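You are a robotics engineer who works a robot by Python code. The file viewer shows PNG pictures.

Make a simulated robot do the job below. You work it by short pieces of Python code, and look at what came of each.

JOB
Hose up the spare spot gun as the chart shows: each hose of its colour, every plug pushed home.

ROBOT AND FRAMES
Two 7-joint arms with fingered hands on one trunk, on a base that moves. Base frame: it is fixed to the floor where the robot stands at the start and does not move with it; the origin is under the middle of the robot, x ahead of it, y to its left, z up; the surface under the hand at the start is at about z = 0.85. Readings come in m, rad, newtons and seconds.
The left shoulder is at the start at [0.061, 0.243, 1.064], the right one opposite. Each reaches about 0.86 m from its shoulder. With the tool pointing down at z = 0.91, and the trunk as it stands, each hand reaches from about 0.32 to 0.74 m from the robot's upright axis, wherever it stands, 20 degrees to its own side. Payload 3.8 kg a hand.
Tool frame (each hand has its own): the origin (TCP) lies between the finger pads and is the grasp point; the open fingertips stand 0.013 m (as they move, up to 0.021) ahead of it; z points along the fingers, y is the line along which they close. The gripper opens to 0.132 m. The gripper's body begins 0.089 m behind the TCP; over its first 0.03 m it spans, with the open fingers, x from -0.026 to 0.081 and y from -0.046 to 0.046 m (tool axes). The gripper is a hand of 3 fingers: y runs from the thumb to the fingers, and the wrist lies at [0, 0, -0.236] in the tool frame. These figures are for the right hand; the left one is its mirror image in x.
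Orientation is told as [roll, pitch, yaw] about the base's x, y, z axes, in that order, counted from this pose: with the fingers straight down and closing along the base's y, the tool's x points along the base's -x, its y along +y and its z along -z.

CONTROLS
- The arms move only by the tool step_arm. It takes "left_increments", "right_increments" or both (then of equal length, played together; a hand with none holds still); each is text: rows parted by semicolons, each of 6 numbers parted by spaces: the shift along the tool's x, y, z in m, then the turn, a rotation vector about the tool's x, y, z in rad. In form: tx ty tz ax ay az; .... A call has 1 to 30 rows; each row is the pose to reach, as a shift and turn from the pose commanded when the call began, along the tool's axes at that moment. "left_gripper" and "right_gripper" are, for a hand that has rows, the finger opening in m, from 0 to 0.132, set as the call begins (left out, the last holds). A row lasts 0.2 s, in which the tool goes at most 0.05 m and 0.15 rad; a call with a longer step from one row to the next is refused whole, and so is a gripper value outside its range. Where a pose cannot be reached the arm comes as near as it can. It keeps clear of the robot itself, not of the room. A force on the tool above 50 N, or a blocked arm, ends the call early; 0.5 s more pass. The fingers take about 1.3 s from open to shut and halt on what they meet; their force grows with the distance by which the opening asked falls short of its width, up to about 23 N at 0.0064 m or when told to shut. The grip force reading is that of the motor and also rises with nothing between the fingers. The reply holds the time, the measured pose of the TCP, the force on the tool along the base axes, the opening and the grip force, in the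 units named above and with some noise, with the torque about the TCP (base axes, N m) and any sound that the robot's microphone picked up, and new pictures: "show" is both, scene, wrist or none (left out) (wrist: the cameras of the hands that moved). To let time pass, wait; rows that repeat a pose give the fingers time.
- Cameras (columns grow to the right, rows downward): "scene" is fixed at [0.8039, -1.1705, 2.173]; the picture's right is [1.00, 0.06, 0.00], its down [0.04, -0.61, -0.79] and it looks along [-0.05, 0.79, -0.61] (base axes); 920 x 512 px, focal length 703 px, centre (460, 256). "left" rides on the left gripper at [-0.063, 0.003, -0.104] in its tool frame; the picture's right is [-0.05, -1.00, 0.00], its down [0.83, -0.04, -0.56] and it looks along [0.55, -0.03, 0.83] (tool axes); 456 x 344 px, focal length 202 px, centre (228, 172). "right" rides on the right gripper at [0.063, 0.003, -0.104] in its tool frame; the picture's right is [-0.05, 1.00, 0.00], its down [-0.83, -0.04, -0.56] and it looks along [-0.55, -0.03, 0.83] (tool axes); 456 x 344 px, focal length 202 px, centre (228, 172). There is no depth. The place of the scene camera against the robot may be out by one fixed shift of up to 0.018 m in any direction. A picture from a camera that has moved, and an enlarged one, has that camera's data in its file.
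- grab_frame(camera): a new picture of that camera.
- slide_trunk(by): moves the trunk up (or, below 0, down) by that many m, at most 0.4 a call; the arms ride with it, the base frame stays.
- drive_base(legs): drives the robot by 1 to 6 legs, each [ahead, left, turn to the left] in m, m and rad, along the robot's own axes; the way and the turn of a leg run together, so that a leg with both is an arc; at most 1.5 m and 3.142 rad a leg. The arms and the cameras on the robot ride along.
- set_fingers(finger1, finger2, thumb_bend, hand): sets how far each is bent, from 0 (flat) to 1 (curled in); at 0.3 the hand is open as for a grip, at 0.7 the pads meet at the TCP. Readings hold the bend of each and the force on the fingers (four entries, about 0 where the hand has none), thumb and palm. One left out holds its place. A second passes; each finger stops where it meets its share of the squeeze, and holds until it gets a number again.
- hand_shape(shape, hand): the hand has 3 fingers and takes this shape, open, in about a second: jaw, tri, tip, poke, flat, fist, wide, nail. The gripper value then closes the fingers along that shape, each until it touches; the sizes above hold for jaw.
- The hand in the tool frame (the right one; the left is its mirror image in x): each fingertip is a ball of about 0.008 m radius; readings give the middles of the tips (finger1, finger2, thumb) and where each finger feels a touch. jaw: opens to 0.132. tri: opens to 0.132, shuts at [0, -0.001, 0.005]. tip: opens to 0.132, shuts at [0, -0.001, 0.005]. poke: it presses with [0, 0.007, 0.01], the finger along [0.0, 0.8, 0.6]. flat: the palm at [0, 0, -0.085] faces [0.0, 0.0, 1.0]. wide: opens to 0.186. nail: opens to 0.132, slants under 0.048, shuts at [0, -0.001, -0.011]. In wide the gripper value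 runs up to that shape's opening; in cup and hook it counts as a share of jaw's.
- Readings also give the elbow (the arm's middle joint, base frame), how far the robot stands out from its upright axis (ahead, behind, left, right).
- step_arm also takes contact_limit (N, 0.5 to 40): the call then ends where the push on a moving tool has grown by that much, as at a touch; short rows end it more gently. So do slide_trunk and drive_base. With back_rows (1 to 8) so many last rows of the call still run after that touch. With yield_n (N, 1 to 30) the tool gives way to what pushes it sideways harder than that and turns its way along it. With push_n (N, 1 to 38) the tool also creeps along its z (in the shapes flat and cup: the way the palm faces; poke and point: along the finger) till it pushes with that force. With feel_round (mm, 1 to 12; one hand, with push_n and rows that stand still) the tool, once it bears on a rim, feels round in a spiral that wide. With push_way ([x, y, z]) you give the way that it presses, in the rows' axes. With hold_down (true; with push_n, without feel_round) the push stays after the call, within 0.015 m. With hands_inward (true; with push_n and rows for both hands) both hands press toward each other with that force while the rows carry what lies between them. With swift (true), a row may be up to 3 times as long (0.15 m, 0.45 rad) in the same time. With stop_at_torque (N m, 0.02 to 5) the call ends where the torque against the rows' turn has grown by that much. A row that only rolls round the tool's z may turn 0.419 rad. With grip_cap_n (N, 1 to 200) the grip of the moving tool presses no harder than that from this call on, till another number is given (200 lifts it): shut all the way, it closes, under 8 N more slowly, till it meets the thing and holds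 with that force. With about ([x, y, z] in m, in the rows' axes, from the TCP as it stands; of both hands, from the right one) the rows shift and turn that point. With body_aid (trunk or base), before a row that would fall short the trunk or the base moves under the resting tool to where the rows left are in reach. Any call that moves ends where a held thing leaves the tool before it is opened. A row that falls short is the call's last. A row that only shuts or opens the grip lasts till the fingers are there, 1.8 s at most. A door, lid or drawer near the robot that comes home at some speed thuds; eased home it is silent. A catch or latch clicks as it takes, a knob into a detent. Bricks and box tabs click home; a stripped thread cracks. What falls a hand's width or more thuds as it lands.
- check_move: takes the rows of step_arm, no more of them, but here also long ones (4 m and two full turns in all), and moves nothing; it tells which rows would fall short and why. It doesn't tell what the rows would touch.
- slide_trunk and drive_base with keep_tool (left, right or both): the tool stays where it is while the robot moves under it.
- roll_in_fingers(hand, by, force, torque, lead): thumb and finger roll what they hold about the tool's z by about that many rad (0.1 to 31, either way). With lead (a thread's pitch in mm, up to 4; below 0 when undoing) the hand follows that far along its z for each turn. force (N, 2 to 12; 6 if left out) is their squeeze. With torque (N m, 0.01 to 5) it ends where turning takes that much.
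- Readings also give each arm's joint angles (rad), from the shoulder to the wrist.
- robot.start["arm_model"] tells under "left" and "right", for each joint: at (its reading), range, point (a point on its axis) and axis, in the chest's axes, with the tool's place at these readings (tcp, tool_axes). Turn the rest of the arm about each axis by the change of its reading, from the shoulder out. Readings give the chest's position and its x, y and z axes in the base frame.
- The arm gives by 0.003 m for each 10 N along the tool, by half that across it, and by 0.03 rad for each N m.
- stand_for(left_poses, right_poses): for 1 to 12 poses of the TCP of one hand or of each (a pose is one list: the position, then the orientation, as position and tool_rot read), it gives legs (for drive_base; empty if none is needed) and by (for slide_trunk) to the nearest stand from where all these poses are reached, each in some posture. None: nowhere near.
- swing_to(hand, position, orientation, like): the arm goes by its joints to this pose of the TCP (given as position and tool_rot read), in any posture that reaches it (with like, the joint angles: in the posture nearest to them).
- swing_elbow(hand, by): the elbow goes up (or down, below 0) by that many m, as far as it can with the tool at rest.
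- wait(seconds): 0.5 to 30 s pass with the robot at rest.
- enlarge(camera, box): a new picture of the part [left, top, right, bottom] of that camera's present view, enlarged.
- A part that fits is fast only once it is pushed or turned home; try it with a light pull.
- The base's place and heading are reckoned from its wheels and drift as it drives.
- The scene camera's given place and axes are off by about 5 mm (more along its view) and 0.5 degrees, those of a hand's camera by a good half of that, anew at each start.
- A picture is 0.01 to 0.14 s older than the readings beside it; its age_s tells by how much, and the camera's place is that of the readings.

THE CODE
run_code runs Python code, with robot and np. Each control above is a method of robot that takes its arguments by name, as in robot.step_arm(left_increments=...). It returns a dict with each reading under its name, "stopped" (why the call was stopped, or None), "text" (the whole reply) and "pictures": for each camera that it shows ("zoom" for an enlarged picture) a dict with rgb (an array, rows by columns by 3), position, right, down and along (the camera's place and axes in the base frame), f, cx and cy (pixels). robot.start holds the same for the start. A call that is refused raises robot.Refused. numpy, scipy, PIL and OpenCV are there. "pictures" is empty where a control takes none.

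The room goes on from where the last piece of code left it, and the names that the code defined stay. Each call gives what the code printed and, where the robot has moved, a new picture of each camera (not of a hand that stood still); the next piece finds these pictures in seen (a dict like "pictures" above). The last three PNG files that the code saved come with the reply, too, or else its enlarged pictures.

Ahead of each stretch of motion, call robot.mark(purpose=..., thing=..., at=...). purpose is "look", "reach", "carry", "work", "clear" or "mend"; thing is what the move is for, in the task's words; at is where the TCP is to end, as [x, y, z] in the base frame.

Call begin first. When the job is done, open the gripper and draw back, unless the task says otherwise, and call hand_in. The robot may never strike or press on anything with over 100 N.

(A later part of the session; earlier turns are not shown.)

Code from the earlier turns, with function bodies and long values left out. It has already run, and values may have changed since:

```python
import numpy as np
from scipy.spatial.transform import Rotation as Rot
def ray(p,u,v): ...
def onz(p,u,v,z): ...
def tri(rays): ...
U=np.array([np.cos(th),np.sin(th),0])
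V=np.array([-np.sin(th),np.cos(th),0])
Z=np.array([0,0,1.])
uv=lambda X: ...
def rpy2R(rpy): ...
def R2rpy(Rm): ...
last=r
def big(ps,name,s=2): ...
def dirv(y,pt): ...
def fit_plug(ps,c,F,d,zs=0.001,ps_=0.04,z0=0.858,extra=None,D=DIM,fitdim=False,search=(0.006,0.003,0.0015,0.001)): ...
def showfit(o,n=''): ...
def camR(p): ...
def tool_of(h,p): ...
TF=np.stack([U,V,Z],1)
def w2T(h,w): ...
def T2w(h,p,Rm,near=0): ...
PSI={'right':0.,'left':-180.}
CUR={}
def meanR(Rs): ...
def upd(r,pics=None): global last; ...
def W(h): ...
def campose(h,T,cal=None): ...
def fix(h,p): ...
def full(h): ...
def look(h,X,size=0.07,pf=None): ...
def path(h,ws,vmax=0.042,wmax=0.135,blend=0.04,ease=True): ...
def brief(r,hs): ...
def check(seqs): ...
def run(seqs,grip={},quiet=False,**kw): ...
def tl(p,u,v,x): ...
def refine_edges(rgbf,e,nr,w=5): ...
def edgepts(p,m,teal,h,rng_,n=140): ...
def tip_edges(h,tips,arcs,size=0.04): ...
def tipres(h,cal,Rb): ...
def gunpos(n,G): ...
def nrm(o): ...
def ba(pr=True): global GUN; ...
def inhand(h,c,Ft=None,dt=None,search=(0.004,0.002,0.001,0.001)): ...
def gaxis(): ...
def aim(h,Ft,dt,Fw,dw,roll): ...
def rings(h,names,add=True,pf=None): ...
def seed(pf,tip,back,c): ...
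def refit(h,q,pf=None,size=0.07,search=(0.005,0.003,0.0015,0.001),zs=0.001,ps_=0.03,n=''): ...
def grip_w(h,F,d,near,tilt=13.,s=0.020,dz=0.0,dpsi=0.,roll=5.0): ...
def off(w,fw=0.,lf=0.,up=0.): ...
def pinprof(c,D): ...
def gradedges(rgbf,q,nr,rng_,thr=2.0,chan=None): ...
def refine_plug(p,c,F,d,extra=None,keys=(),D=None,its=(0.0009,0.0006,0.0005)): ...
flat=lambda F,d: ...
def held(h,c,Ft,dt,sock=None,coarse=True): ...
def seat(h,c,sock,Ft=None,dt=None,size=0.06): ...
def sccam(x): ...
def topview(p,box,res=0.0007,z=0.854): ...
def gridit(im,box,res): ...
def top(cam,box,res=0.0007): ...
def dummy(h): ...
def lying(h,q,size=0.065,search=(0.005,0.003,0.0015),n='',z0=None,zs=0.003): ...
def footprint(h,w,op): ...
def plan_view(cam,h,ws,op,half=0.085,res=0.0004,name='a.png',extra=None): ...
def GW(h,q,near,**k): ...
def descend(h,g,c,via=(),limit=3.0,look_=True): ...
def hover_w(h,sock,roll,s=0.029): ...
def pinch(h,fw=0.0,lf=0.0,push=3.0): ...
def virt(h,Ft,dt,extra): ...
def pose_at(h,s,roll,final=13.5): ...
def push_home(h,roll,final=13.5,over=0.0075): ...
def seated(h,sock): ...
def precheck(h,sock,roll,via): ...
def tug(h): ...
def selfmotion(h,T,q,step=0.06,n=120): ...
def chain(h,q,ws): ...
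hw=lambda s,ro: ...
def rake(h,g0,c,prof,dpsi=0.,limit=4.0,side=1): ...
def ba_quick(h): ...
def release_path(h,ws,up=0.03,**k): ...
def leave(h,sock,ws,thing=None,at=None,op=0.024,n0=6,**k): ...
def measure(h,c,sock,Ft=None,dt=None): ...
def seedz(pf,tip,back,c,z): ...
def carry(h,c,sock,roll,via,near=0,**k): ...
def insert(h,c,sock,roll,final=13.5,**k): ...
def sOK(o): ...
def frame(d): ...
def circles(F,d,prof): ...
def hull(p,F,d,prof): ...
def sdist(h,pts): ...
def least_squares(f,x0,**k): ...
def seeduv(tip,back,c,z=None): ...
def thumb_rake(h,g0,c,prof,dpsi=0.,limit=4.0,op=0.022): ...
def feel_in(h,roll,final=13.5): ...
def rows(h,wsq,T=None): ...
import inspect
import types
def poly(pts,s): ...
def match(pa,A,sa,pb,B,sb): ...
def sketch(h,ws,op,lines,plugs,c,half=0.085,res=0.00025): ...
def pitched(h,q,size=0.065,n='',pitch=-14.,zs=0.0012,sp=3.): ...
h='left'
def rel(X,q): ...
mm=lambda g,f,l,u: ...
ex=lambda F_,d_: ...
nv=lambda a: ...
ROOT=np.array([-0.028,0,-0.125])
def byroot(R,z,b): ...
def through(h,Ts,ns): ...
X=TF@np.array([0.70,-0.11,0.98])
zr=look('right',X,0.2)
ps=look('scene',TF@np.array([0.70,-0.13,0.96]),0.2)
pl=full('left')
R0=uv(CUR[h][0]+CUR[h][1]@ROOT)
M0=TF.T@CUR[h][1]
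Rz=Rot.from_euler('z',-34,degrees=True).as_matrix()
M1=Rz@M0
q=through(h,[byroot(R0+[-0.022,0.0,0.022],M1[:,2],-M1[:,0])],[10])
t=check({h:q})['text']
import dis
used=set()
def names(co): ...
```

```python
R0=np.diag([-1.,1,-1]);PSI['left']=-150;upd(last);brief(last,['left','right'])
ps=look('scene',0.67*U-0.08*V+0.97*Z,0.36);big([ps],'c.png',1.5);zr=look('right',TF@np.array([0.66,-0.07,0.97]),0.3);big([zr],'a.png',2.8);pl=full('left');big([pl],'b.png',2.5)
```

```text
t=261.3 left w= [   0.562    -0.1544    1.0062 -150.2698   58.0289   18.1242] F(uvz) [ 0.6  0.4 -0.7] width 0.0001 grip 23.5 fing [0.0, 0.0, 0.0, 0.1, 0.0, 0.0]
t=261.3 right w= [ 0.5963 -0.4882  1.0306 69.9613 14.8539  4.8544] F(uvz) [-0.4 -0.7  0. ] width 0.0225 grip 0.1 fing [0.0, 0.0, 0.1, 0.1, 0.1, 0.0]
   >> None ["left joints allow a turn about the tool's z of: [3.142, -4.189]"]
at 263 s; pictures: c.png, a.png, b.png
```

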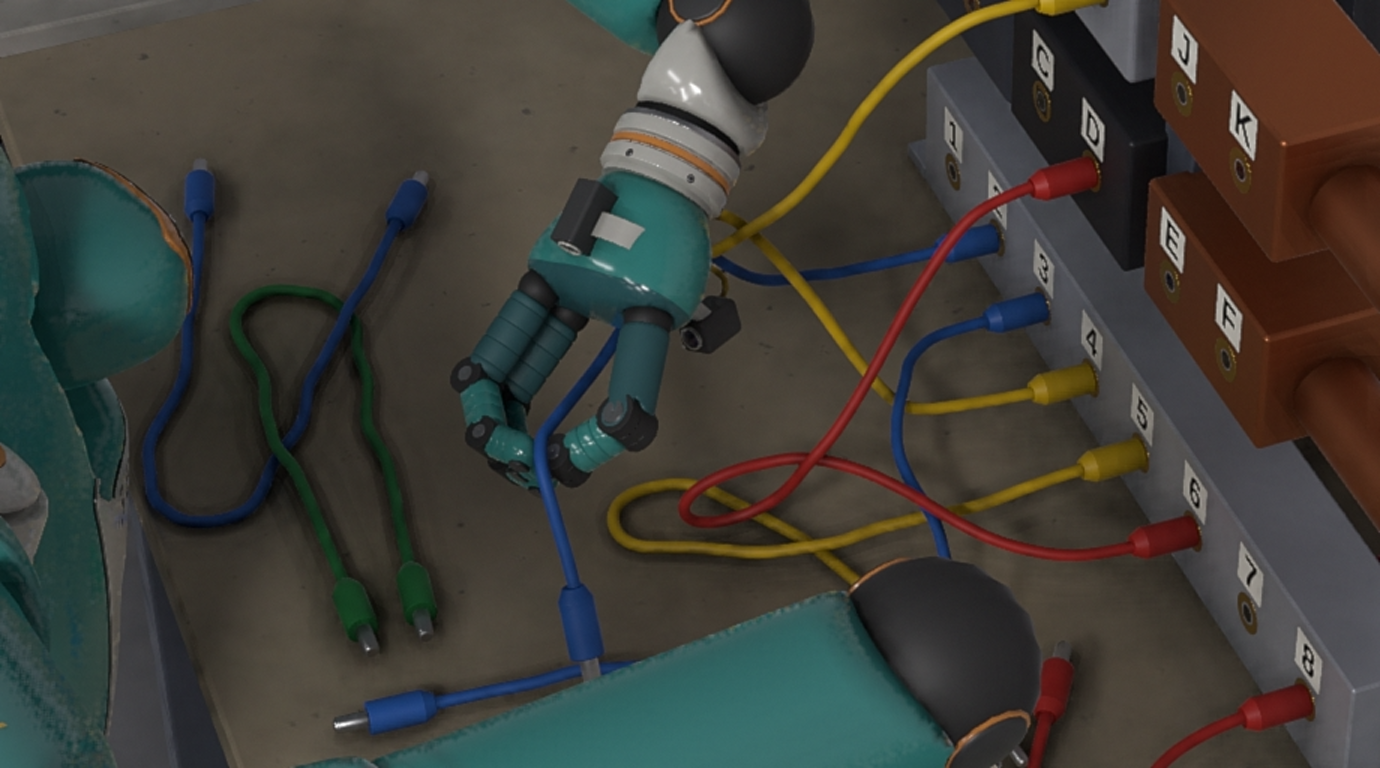

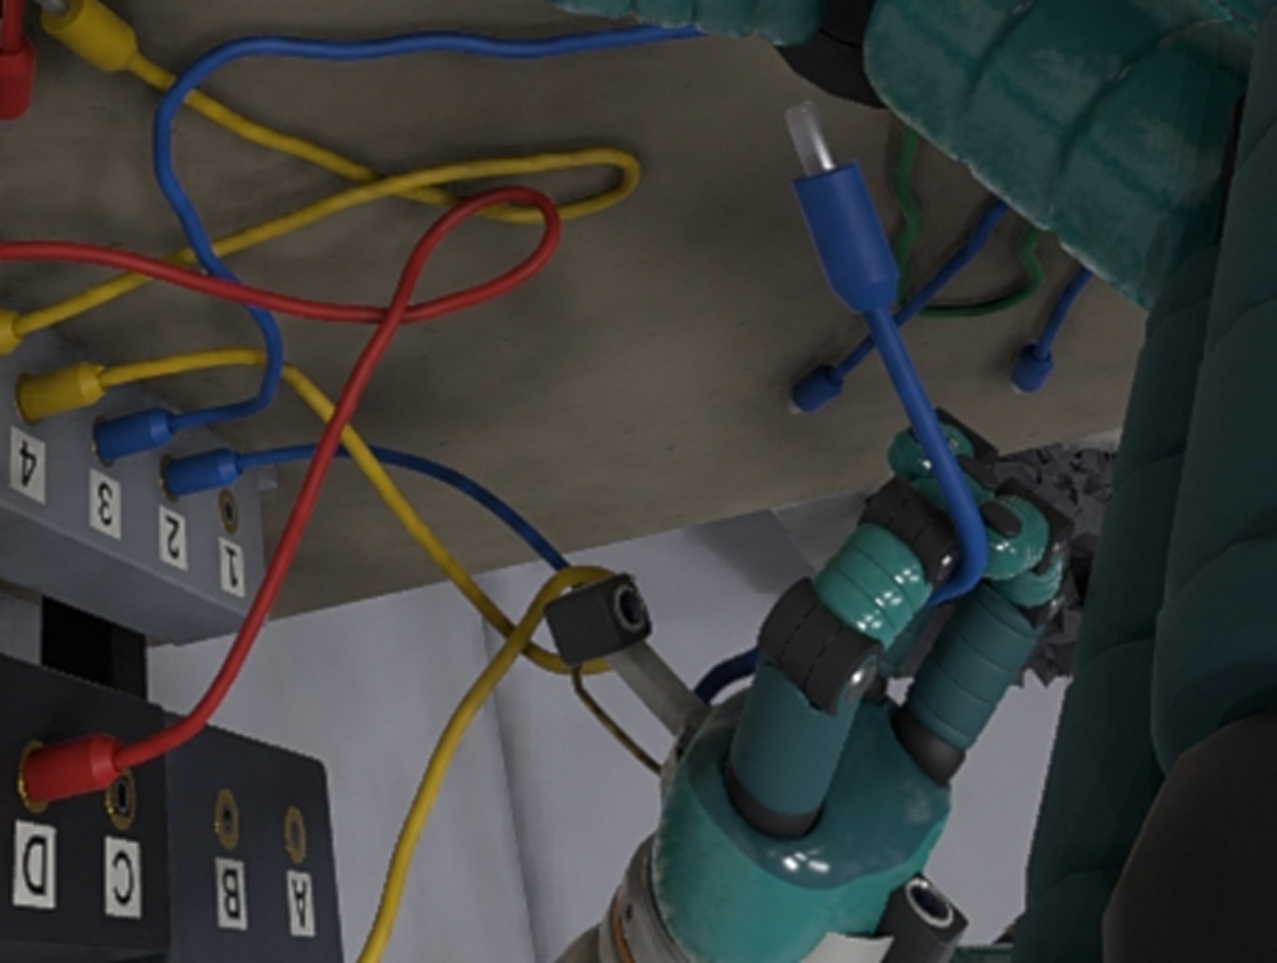

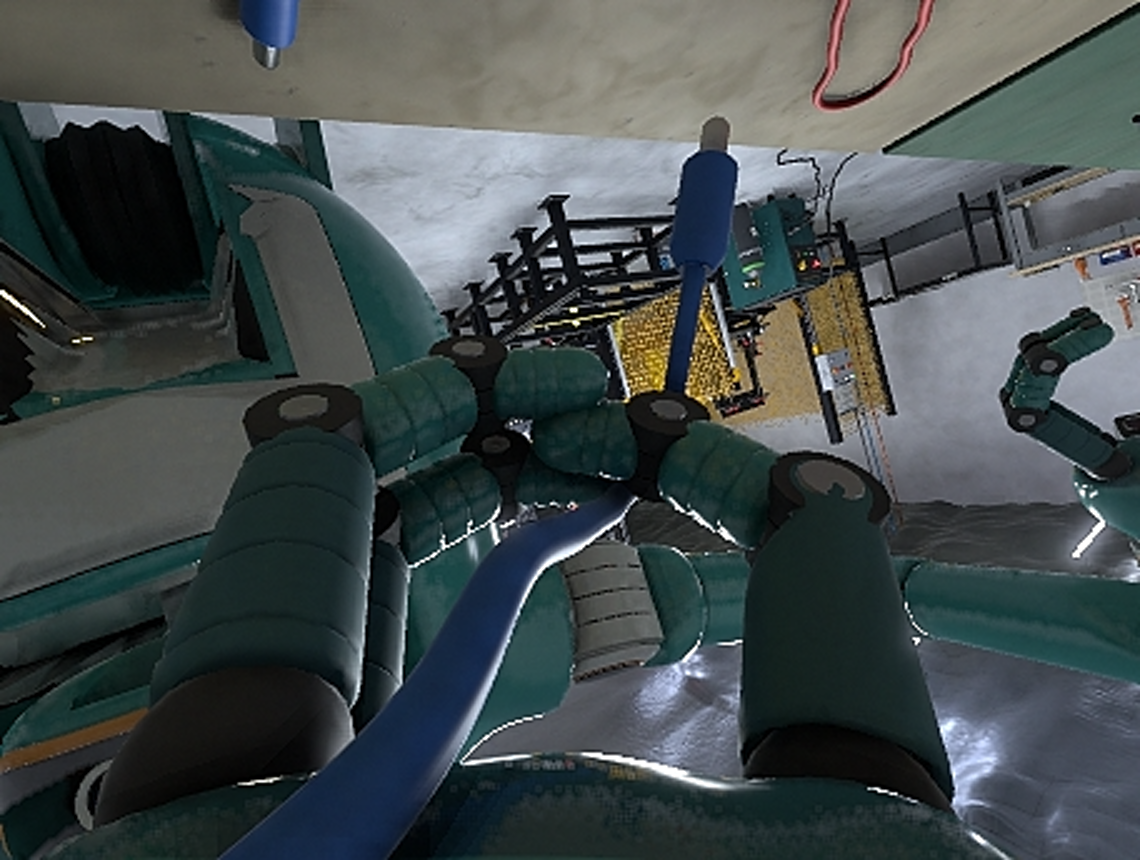

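```python
Tt,e_=tri([ray(zr,800/2.8,103/2.8),ray(pl,715/2.5,118/2.5)]);Bb,e2_=tri([ray(zr,877/2.8,308/2.8),ray(pl,695/2.5,268/2.5)]);Kk,e3_=tri([ray(zr,975/2.8,570/2.8),ray(ps,540/1.5,445/1.5)])
print(uv(Tt),uv(Bb),uv(Kk),e_,e2_,e3_,np.linalg.norm(Tt-Bb))
q=path(h,[[0.563,-0.172,0.965,-138,44,10],[0.573,-0.165,0.915,-126,28,2],[0.590,-0.140,0.872,-118,16,-5]],vmax=0.022,wmax=0.1);print(len(q),check({h:q})['text'][:300])
```

```text
[ 0.5745 -0.2211  0.9384] [ 0.5739 -0.1975  0.9811] [ 0.5732 -0.1605  1.031 ] [np.float64(0.0002855149137582203), np.float64(0.0002855149137582587)] [np.float64(0.0005327975927898129), np.float64(0.0005327975927894705)] [np.float64(0.00040534191758325285), np.float64(0.0004053419175833318)] 0.04881203632515078
12 every row is in reach
left fingertips at the last pose, as now bent (base frame): [[0.597, 0.14, 0.879], [0.602, 0.118, 0.888], [0.597, 0.13, 0.886]]
at 263 s; pictures: scene
```

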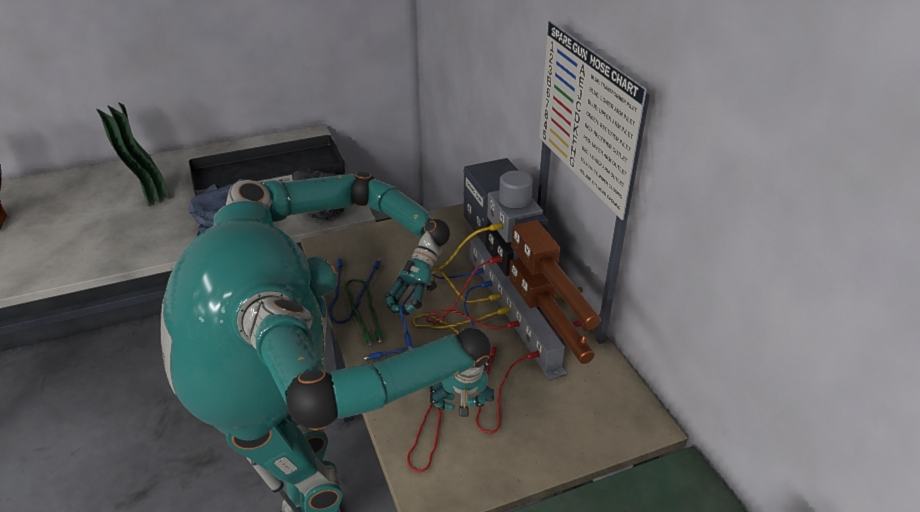

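```python
q=path(h,[[0.545,-0.175,0.955,-148,42,10],[0.545,-0.172,0.922,-145,32,5],[0.565,-0.142,0.888,-139,22,-2],[0.578,-0.125,0.871,-134,17,-5]],vmax=0.018,wmax=0.09,blend=0.02);t=check({h:q})['text'];print(len(q),t[:100])
if t.startswith('every'):
    robot.mark(purpose='mend',thing='lay the blue plug on clear table',at=list(w2T(h,q[-1])[0]))
    r=run({h:q})
ps=look('scene',0.65*U-0.1*V+0.92*Z,0.36);big([ps],'c.png',1.5);zr=look('right',TF@np.array([0.62,-0.13,0.9]),0.3);big([zr],'a.png',2.5)
```

```text
12 every row is in reach
left fingertips at the last pose, as now bent (base frame): [[0.583, 0.148, 0.
t=265.6 left w= [   0.5799   -0.1265    0.8707 -133.9974   16.9359   -4.7659] F(uvz) [ 0.1 -0.  -0.4] width 0.0001 grip 23.1 fing [0.0, 0.0, 0.0, 0.0, 0.0, 0.1]
   >> None ["left joints allow a turn about the tool's z of: [3.665, -3.491]"]
at 266 s; pictures: scene, left, c.png, a.png
```

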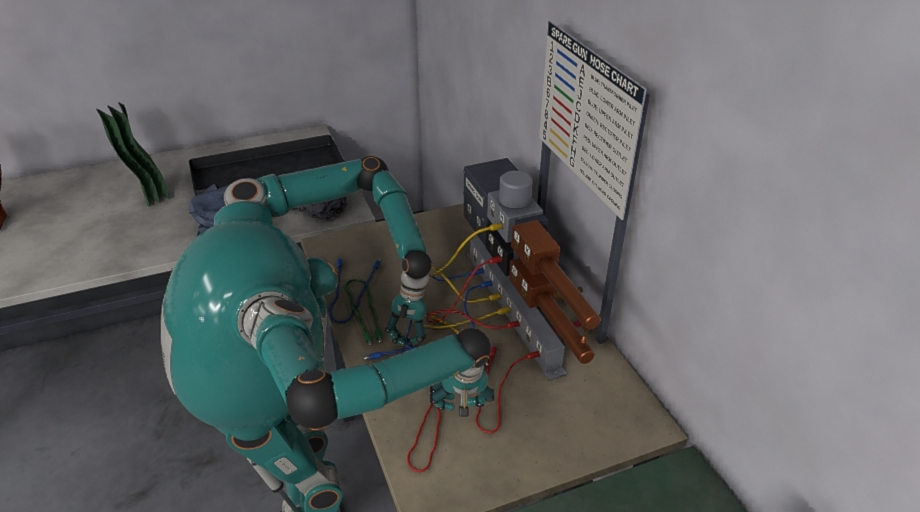

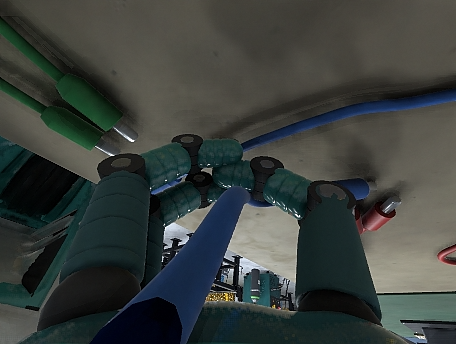

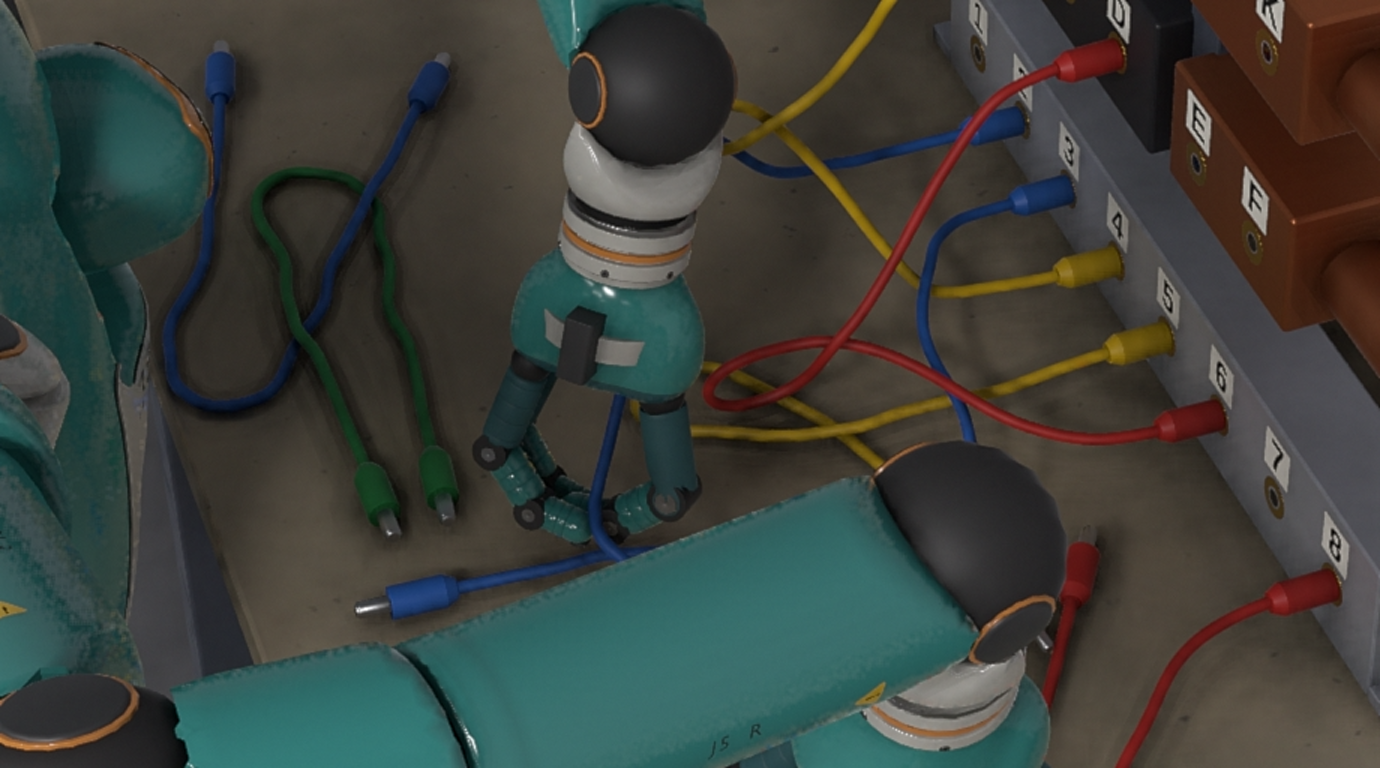

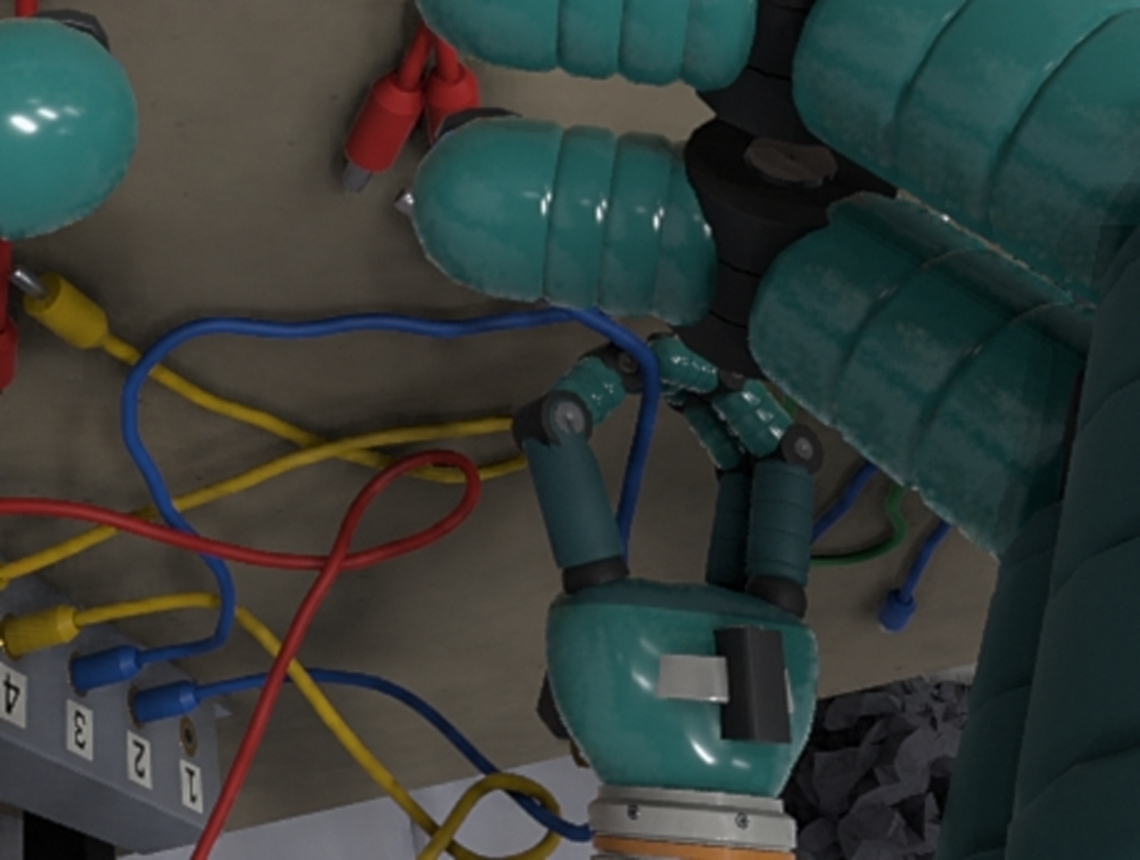

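```python
zl=look('left',TF@np.array([0.6,-0.21,0.86]),0.16);big([np.clip(zl['rgb']*1.4,0,255).astype(np.uint8)],'b.png',2.5)
zr=look('right',TF@np.array([0.61,-0.2,0.86]),0.16);big([zr],'a.png',2.5)
pl=full('left');big([np.clip(pl['rgb']*1.4,0,255).astype(np.uint8)],'c.png',2.5)
```

```text
at 266 s; pictures: b.png, a.png, c.png
```

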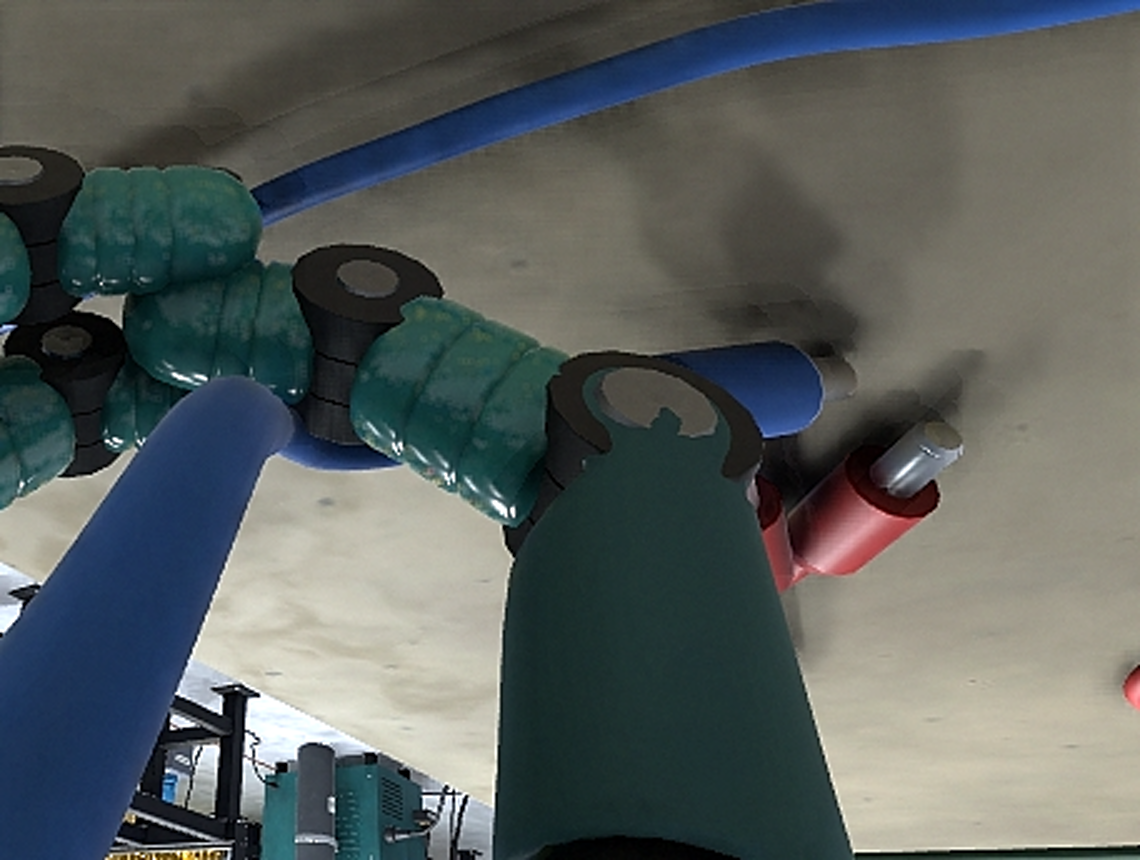

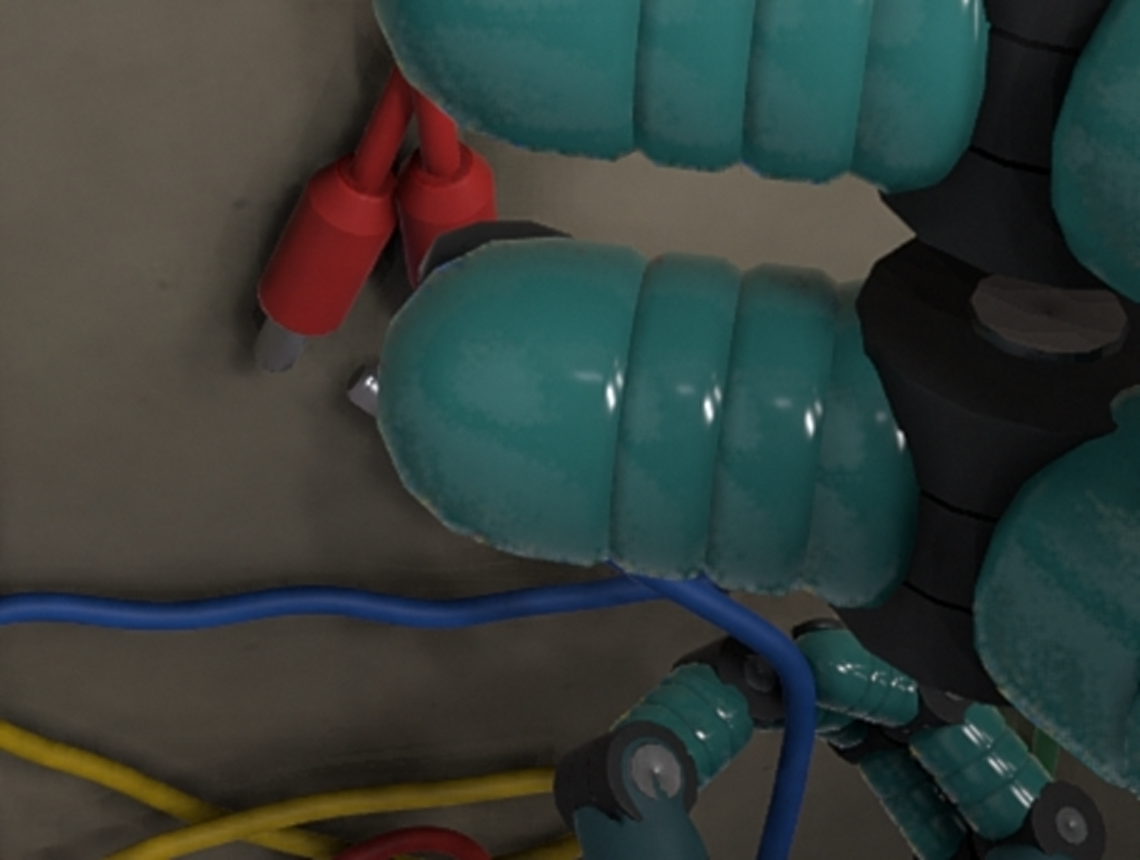

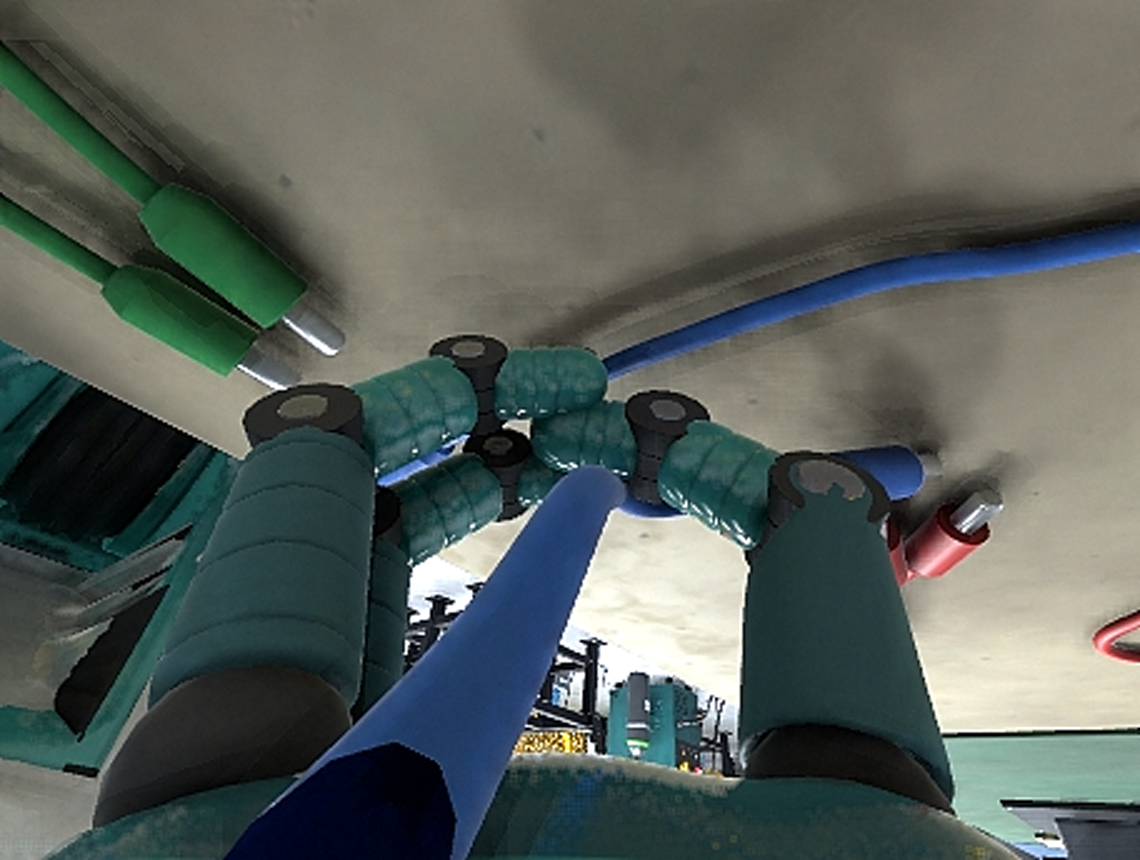

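```python
q=path(h,[[0.560,-0.145,0.905,-150,17,-3],[0.532,-0.168,0.905,-174,17,-3],[0.530,-0.152,0.870,-176,16,-5]],vmax=0.018,wmax=0.11,blend=0.02);t=check({h:q})['text'];print(len(q),t[:100])
if t.startswith('every'):
    robot.mark(purpose='mend',thing='lay the blue plug on clear table',at=list(w2T(h,q[-1])[0]))
    r=run({h:q})
ps=look('scene',0.65*U-0.1*V+0.92*Z,0.4);big([ps],'c.png',1.5);zr=look('right',TF@np.array([0.6,-0.15,0.9]),0.34);big([zr,full('left')],'a.png',1.7)
```

```text
10 every row is in reach
left fingertips at the last pose, as now bent (base frame): [[0.557, 0.096, 0.
t=268.1 left w= [   0.5296   -0.1521    0.8707 -175.5368   16.4157   -4.8335] F(uvz) [-0.3 -0.2 -0.8] width 0.0001 grip 23.2 fing [0.1, 0.0, 0.0, 0.0, 0.1, 0.1]
   >> None ["left joints allow a turn about the tool's z of: [3.142, -4.014]"]
at 269 s; pictures: scene, left, c.png, a.png
```

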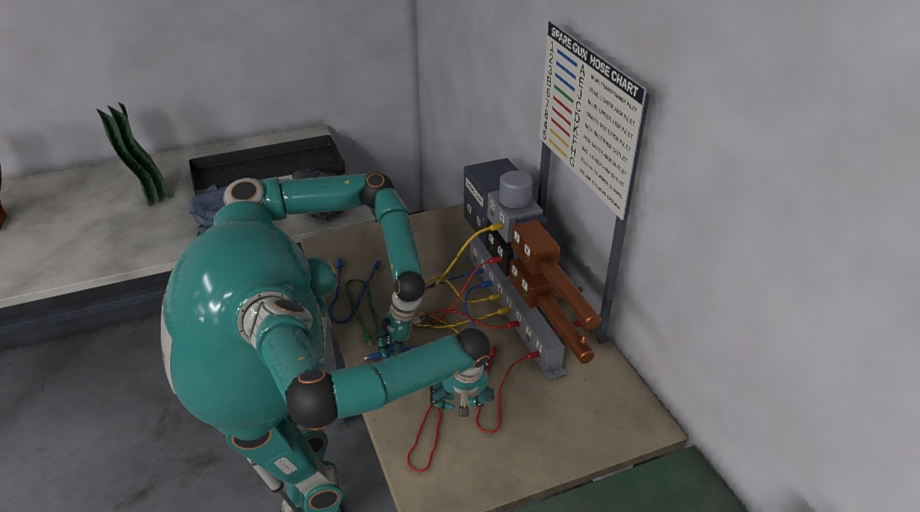

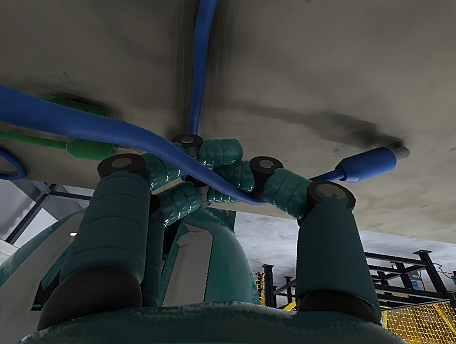

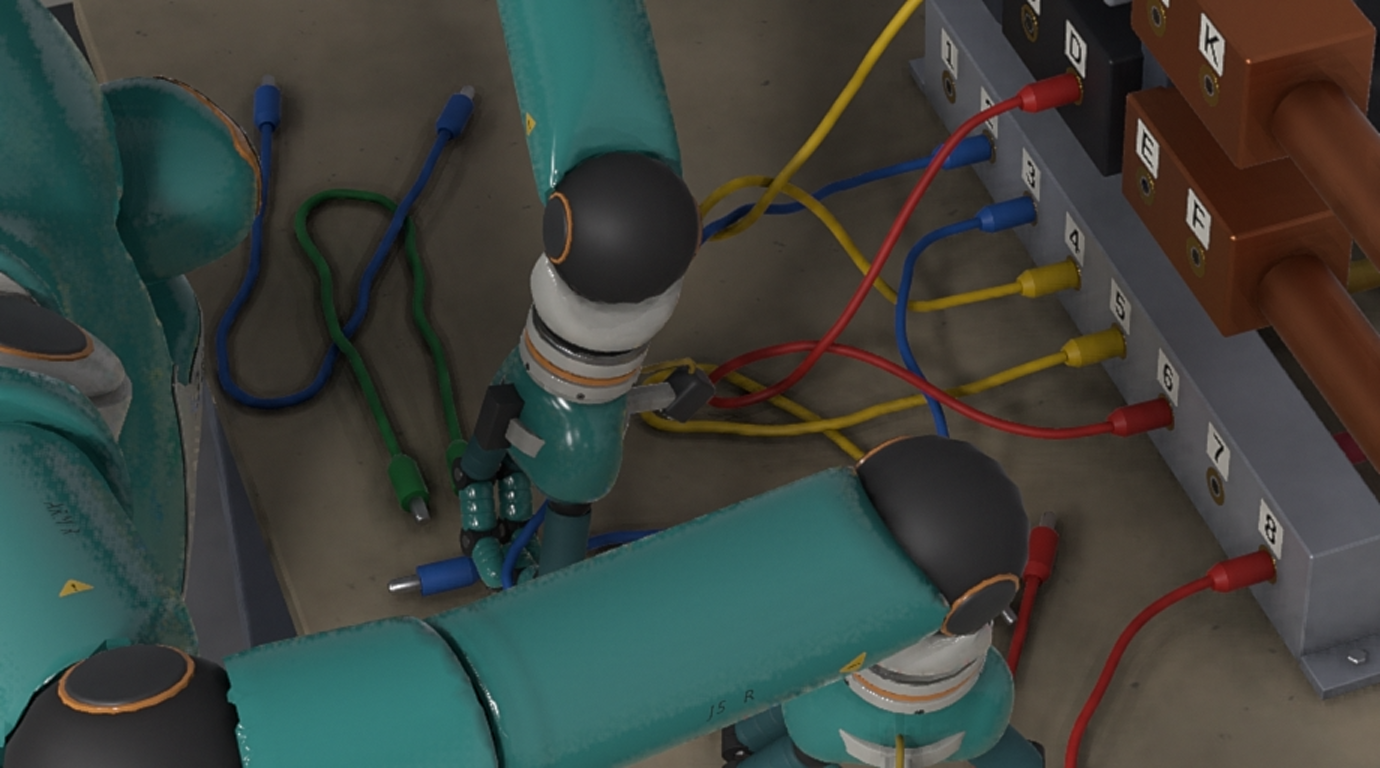

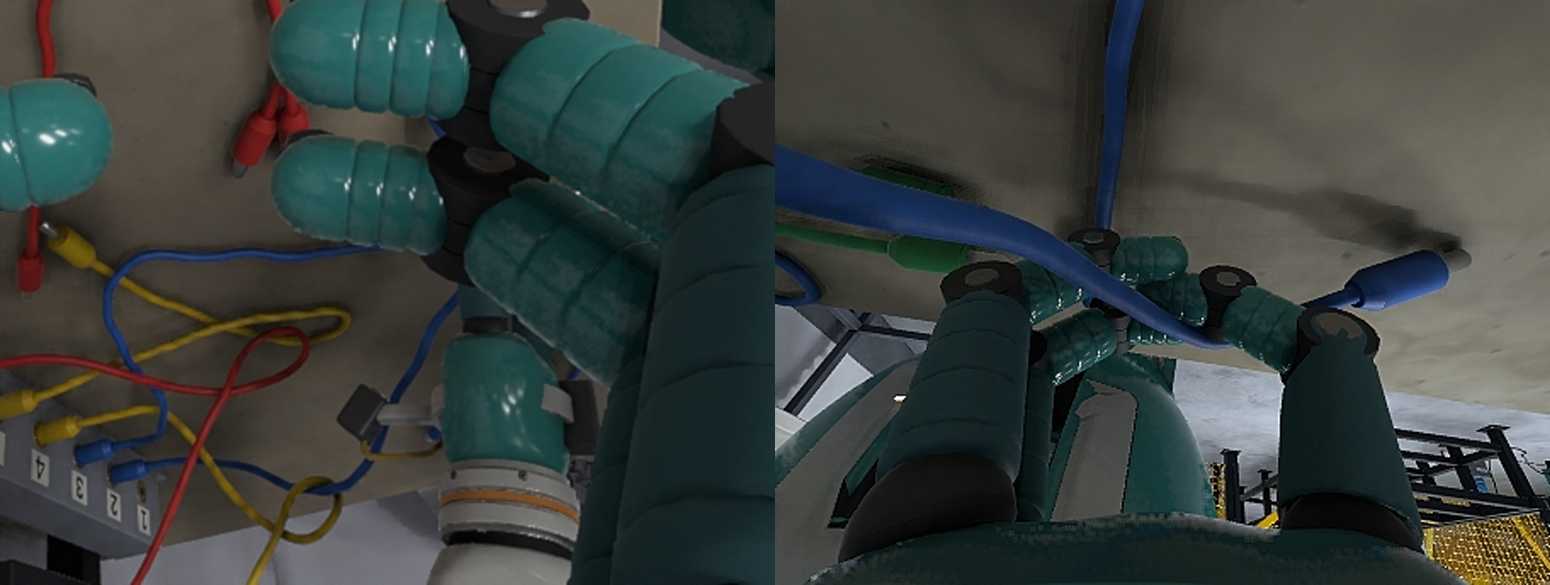

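```python
w0=W(h);robot.mark(purpose='clear',thing='blue hose',at=list(TF@np.array([0.535,-0.16,0.92])))
q=[w0+[0,0,0.001,3,0,0],w0+[0,0,0.003,7,0,0],w0+[0,0,0.006,12,-1,0],w0+[0.001,0,0.010,17,-2,0],w0+[0.002,-0.001,0.016,22,-3,0],w0+[0.003,-0.003,0.027,26,-3,0],w0+[0.004,-0.006,0.041,29,-3,0],w0+[0.005,-0.009,0.051,31,-3,0],w0+[0.005,-0.01,0.054,32,-3,0]]
r=run({h:q},{h:0.062})
ps=look('scene',0.65*U-0.1*V+0.92*Z,0.4);big([ps],'c.png',1.5);zr=look('right',TF@np.array([0.6,-0.15,0.9]),0.34);big([zr,full('left')],'a.png',1.7)
```

```text
t=271.4 left w= [   0.5355   -0.1619    0.9245 -143.9276   13.2915   -4.9668] F(uvz) [-0.4 -0.2  0.3] width 0.0615 grip 0.0 fing [0.1, 0.0, 0.0, 0.0, 0.1, 0.0]
   >> None ["left joints allow a turn about the tool's z of: [3.665, -3.665]"]
at 272 s; pictures: scene, left, c.png, a.png
```

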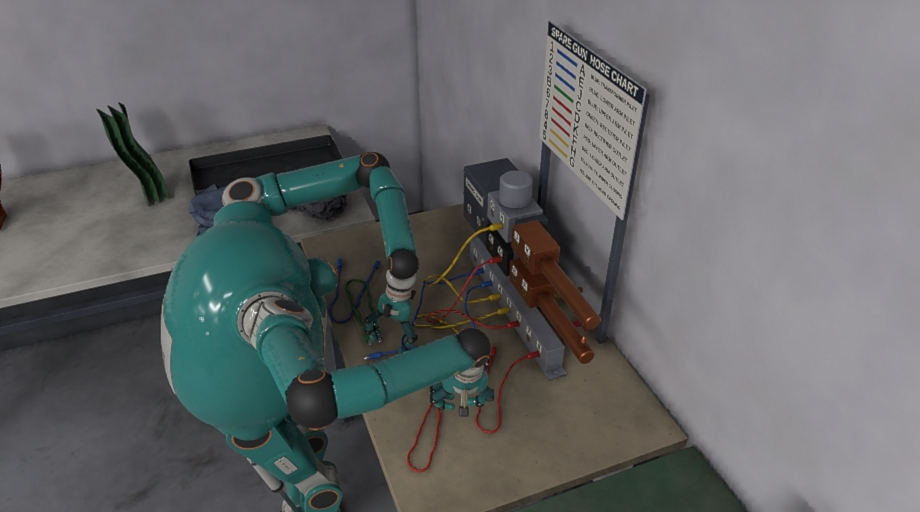

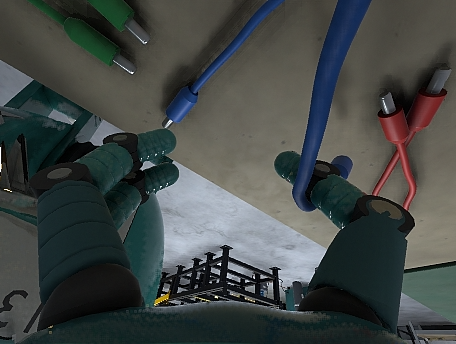

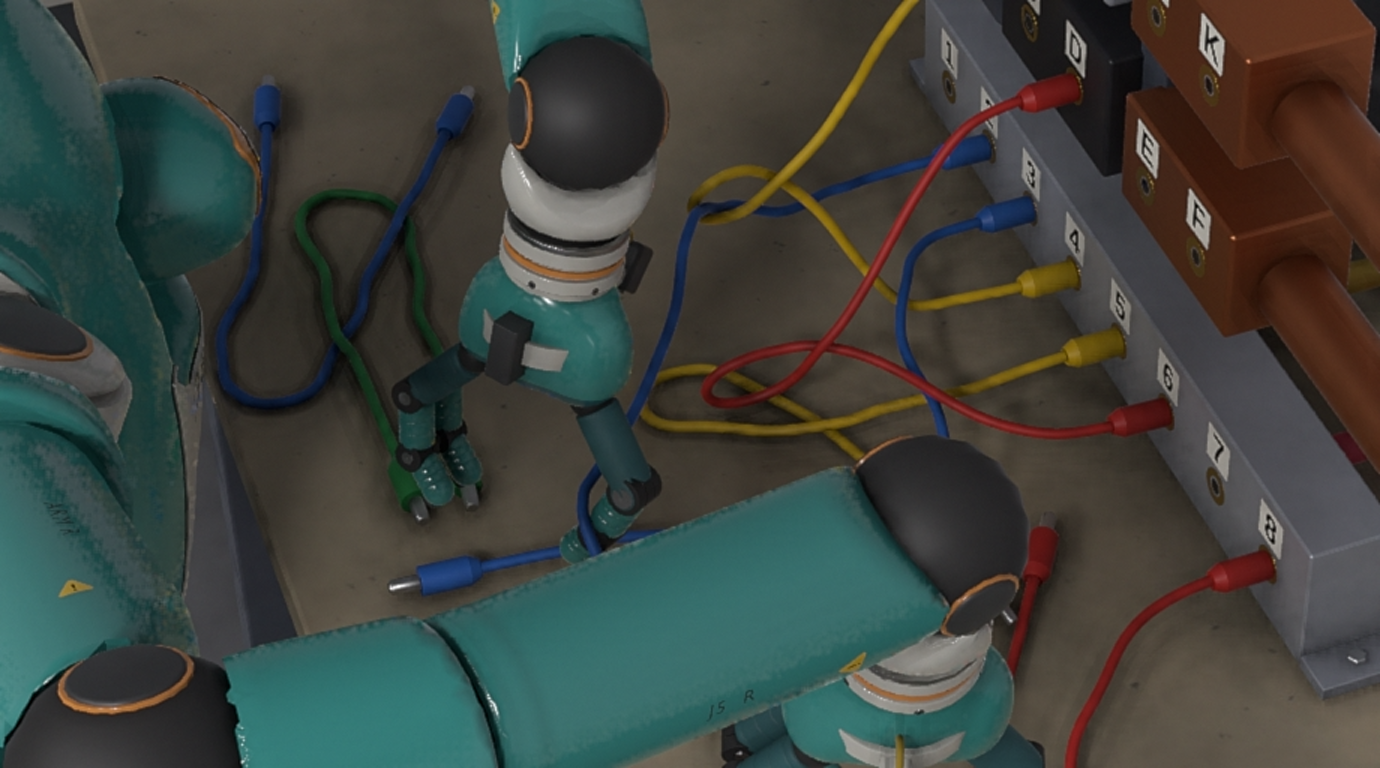

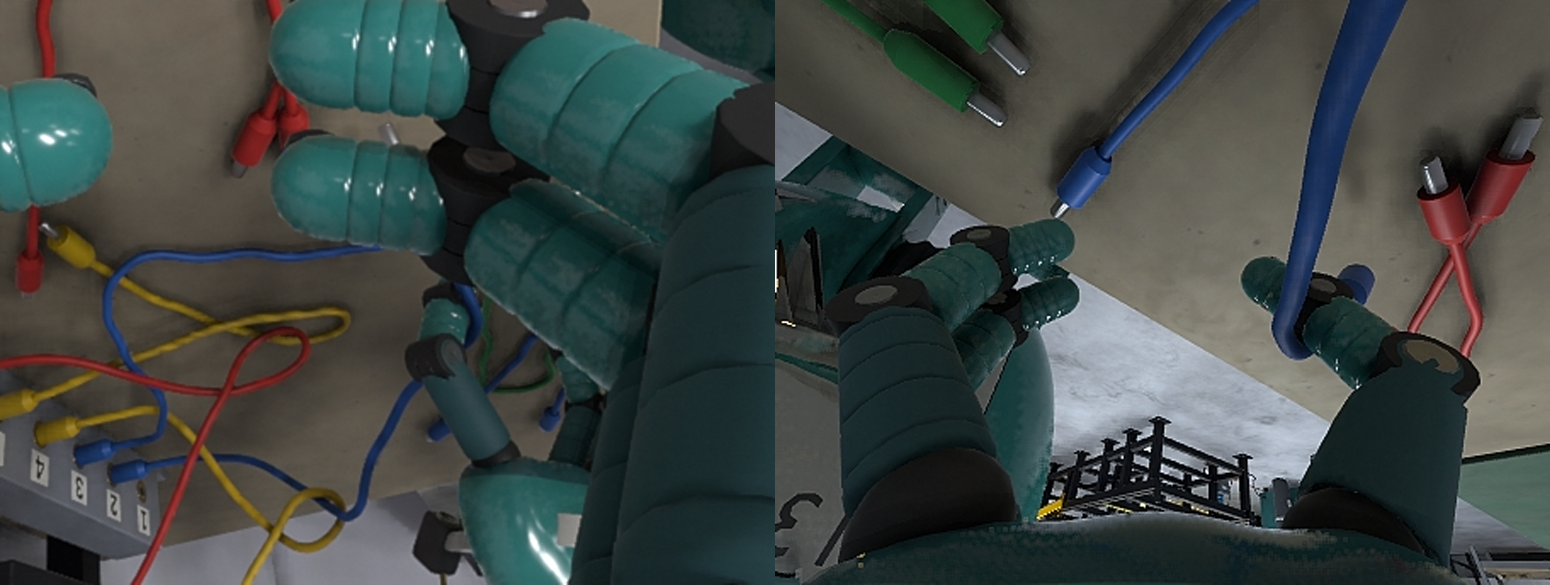

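```python
pl=full('left');Tt,e_=tri([ray(zr,394/1.7,143/1.7),ray(pl,582/1.7,280/1.7)]);print(uv(Tt),e_,uv(onz(zr,385/1.7,126/1.7,0.853)))
ft=np.array(last['left_fingertips']);print(ft,[uv(CUR[h][0]+CUR[h][1]@f_) for f_ in ft])
Kk,e3_=tri([ray(pl,(1290-775)/1.7,345/1.7),ray(ps,590/1.5,535/1.5)]);print(uv(Kk),e3_)
zl=look('left',Tt+0.03*Z,0.12);big([np.clip(zl['rgb']*1.4,0,255).astype(np.uint8)],'b.png',2)
```

```text
[ 0.5682 -0.26    0.8814] [np.float64(0.0004448801837423423), np.float64(0.00044488018374224254)] [ 0.5697 -0.2388  0.853 ]
[[-0.0122  0.0392 -0.0023]
 [ 0.0112  0.0388 -0.0018]
 [ 0.0002 -0.0391 -0.0027]] [array([ 0.5225, -0.123 ,  0.9273]), array([ 0.5045, -0.1371,  0.9322]), array([ 0.559 , -0.1933,  0.9238])]
[ 0.5588 -0.2064  0.9437] [np.float64(0.002793005863242393), np.float64(0.0027930058632423655)]
at 272 s; pictures: b.png
```

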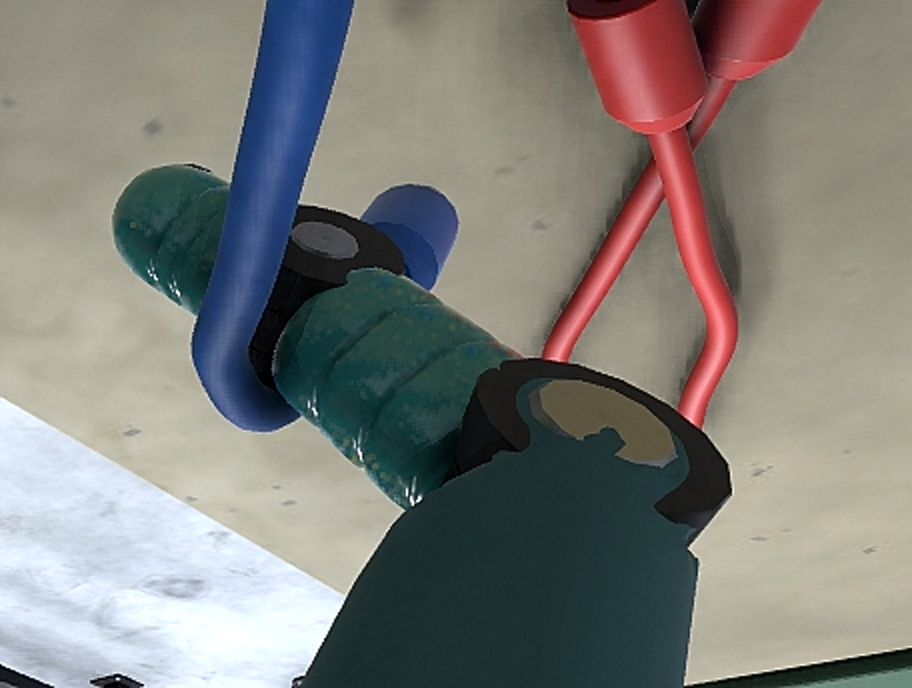

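```python
def bythumb(h,X,psi,tilt,roll,tb=np.array([0,-0.0391,-0.0027])):
    w=np.array([0,0,0,psi,tilt,roll],float);w[:3]=np.array(X)-TF.T@(w2T(h,w)[1]@tb);return w
a1=bythumb(h,(0.535,-0.212,0.915),-140,13,-6);a2=bythumb(h,(0.533,-0.198,0.888),-133,12,-8);a3=bythumb(h,(0.533,-0.178,0.868),-126,10,-11);print(a1,a2,a3)
q=path(h,[a1,a2,a3],vmax=0.016,wmax=0.09,blend=0.015)
q2=[off(a3,0,l/1000,u/1000) for l,u in[(2,0.5),(6,2),(11,3.5),(16,5),(20,8),(22,18),(22,32),(22,38)]]
t=check({h:np.r_[q,q2]})['text'];print(len(q),t[:100])
if t.startswith('every'):
    robot.mark(purpose='mend',thing='lay the blue plug on clear table',at=list(w2T(h,q[-1])[0]))
    r=run({h:q})
    robot.mark(purpose='clear',thing='blue hose',at=list(w2T(h,q2[-1])[0]))
    r=run({h:q2},{h:0.095})
ps=look('scene',0.65*U-0.1*V+0.92*Z,0.4);big([ps],'c.png',1.5);zr=look('right',TF@np.array([0.6,-0.15,0.9]),0.34);big([zr,full('left')],'a.png',1.7)
```

```text
[   0.5094   -0.1824    0.9165 -140.       13.       -6.    ] [   0.504    -0.1718    0.8908 -133.       12.       -8.    ] [   0.5013   -0.1555    0.8729 -126.       10.      -11.    ]
7 every row is in reach
left fingertips at the last pose, as now bent (base frame): [[0.505, 0.089, 0.
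t=273.8 left w= [   0.5005   -0.1554    0.8737 -126.132     9.7729  -10.6691] F(uvz) [ 1.  -0.2 -0.8] width 0.0615 grip 0.2 fing [0.0, 0.0, 0.0, 0.2, 0.0, 0.0]
   >> None ["left joints allow a turn about the tool's z of: [4.189, -3.491]"]
t=275.8 left w= [   0.5201   -0.1682    0.909  -125.6106    9.9191  -11.1607] F(uvz) [ 0.5  0.3 -0.5] width 0.0957 grip 0.1 fing [0.0, 0.0, 0.0, 0.1, 0.0, 0.0]
   >> None ["left joints allow a turn about the tool's z of: [4.014, -3.316]"]
at 276 s; pictures: scene, left, c.png, a.png
```

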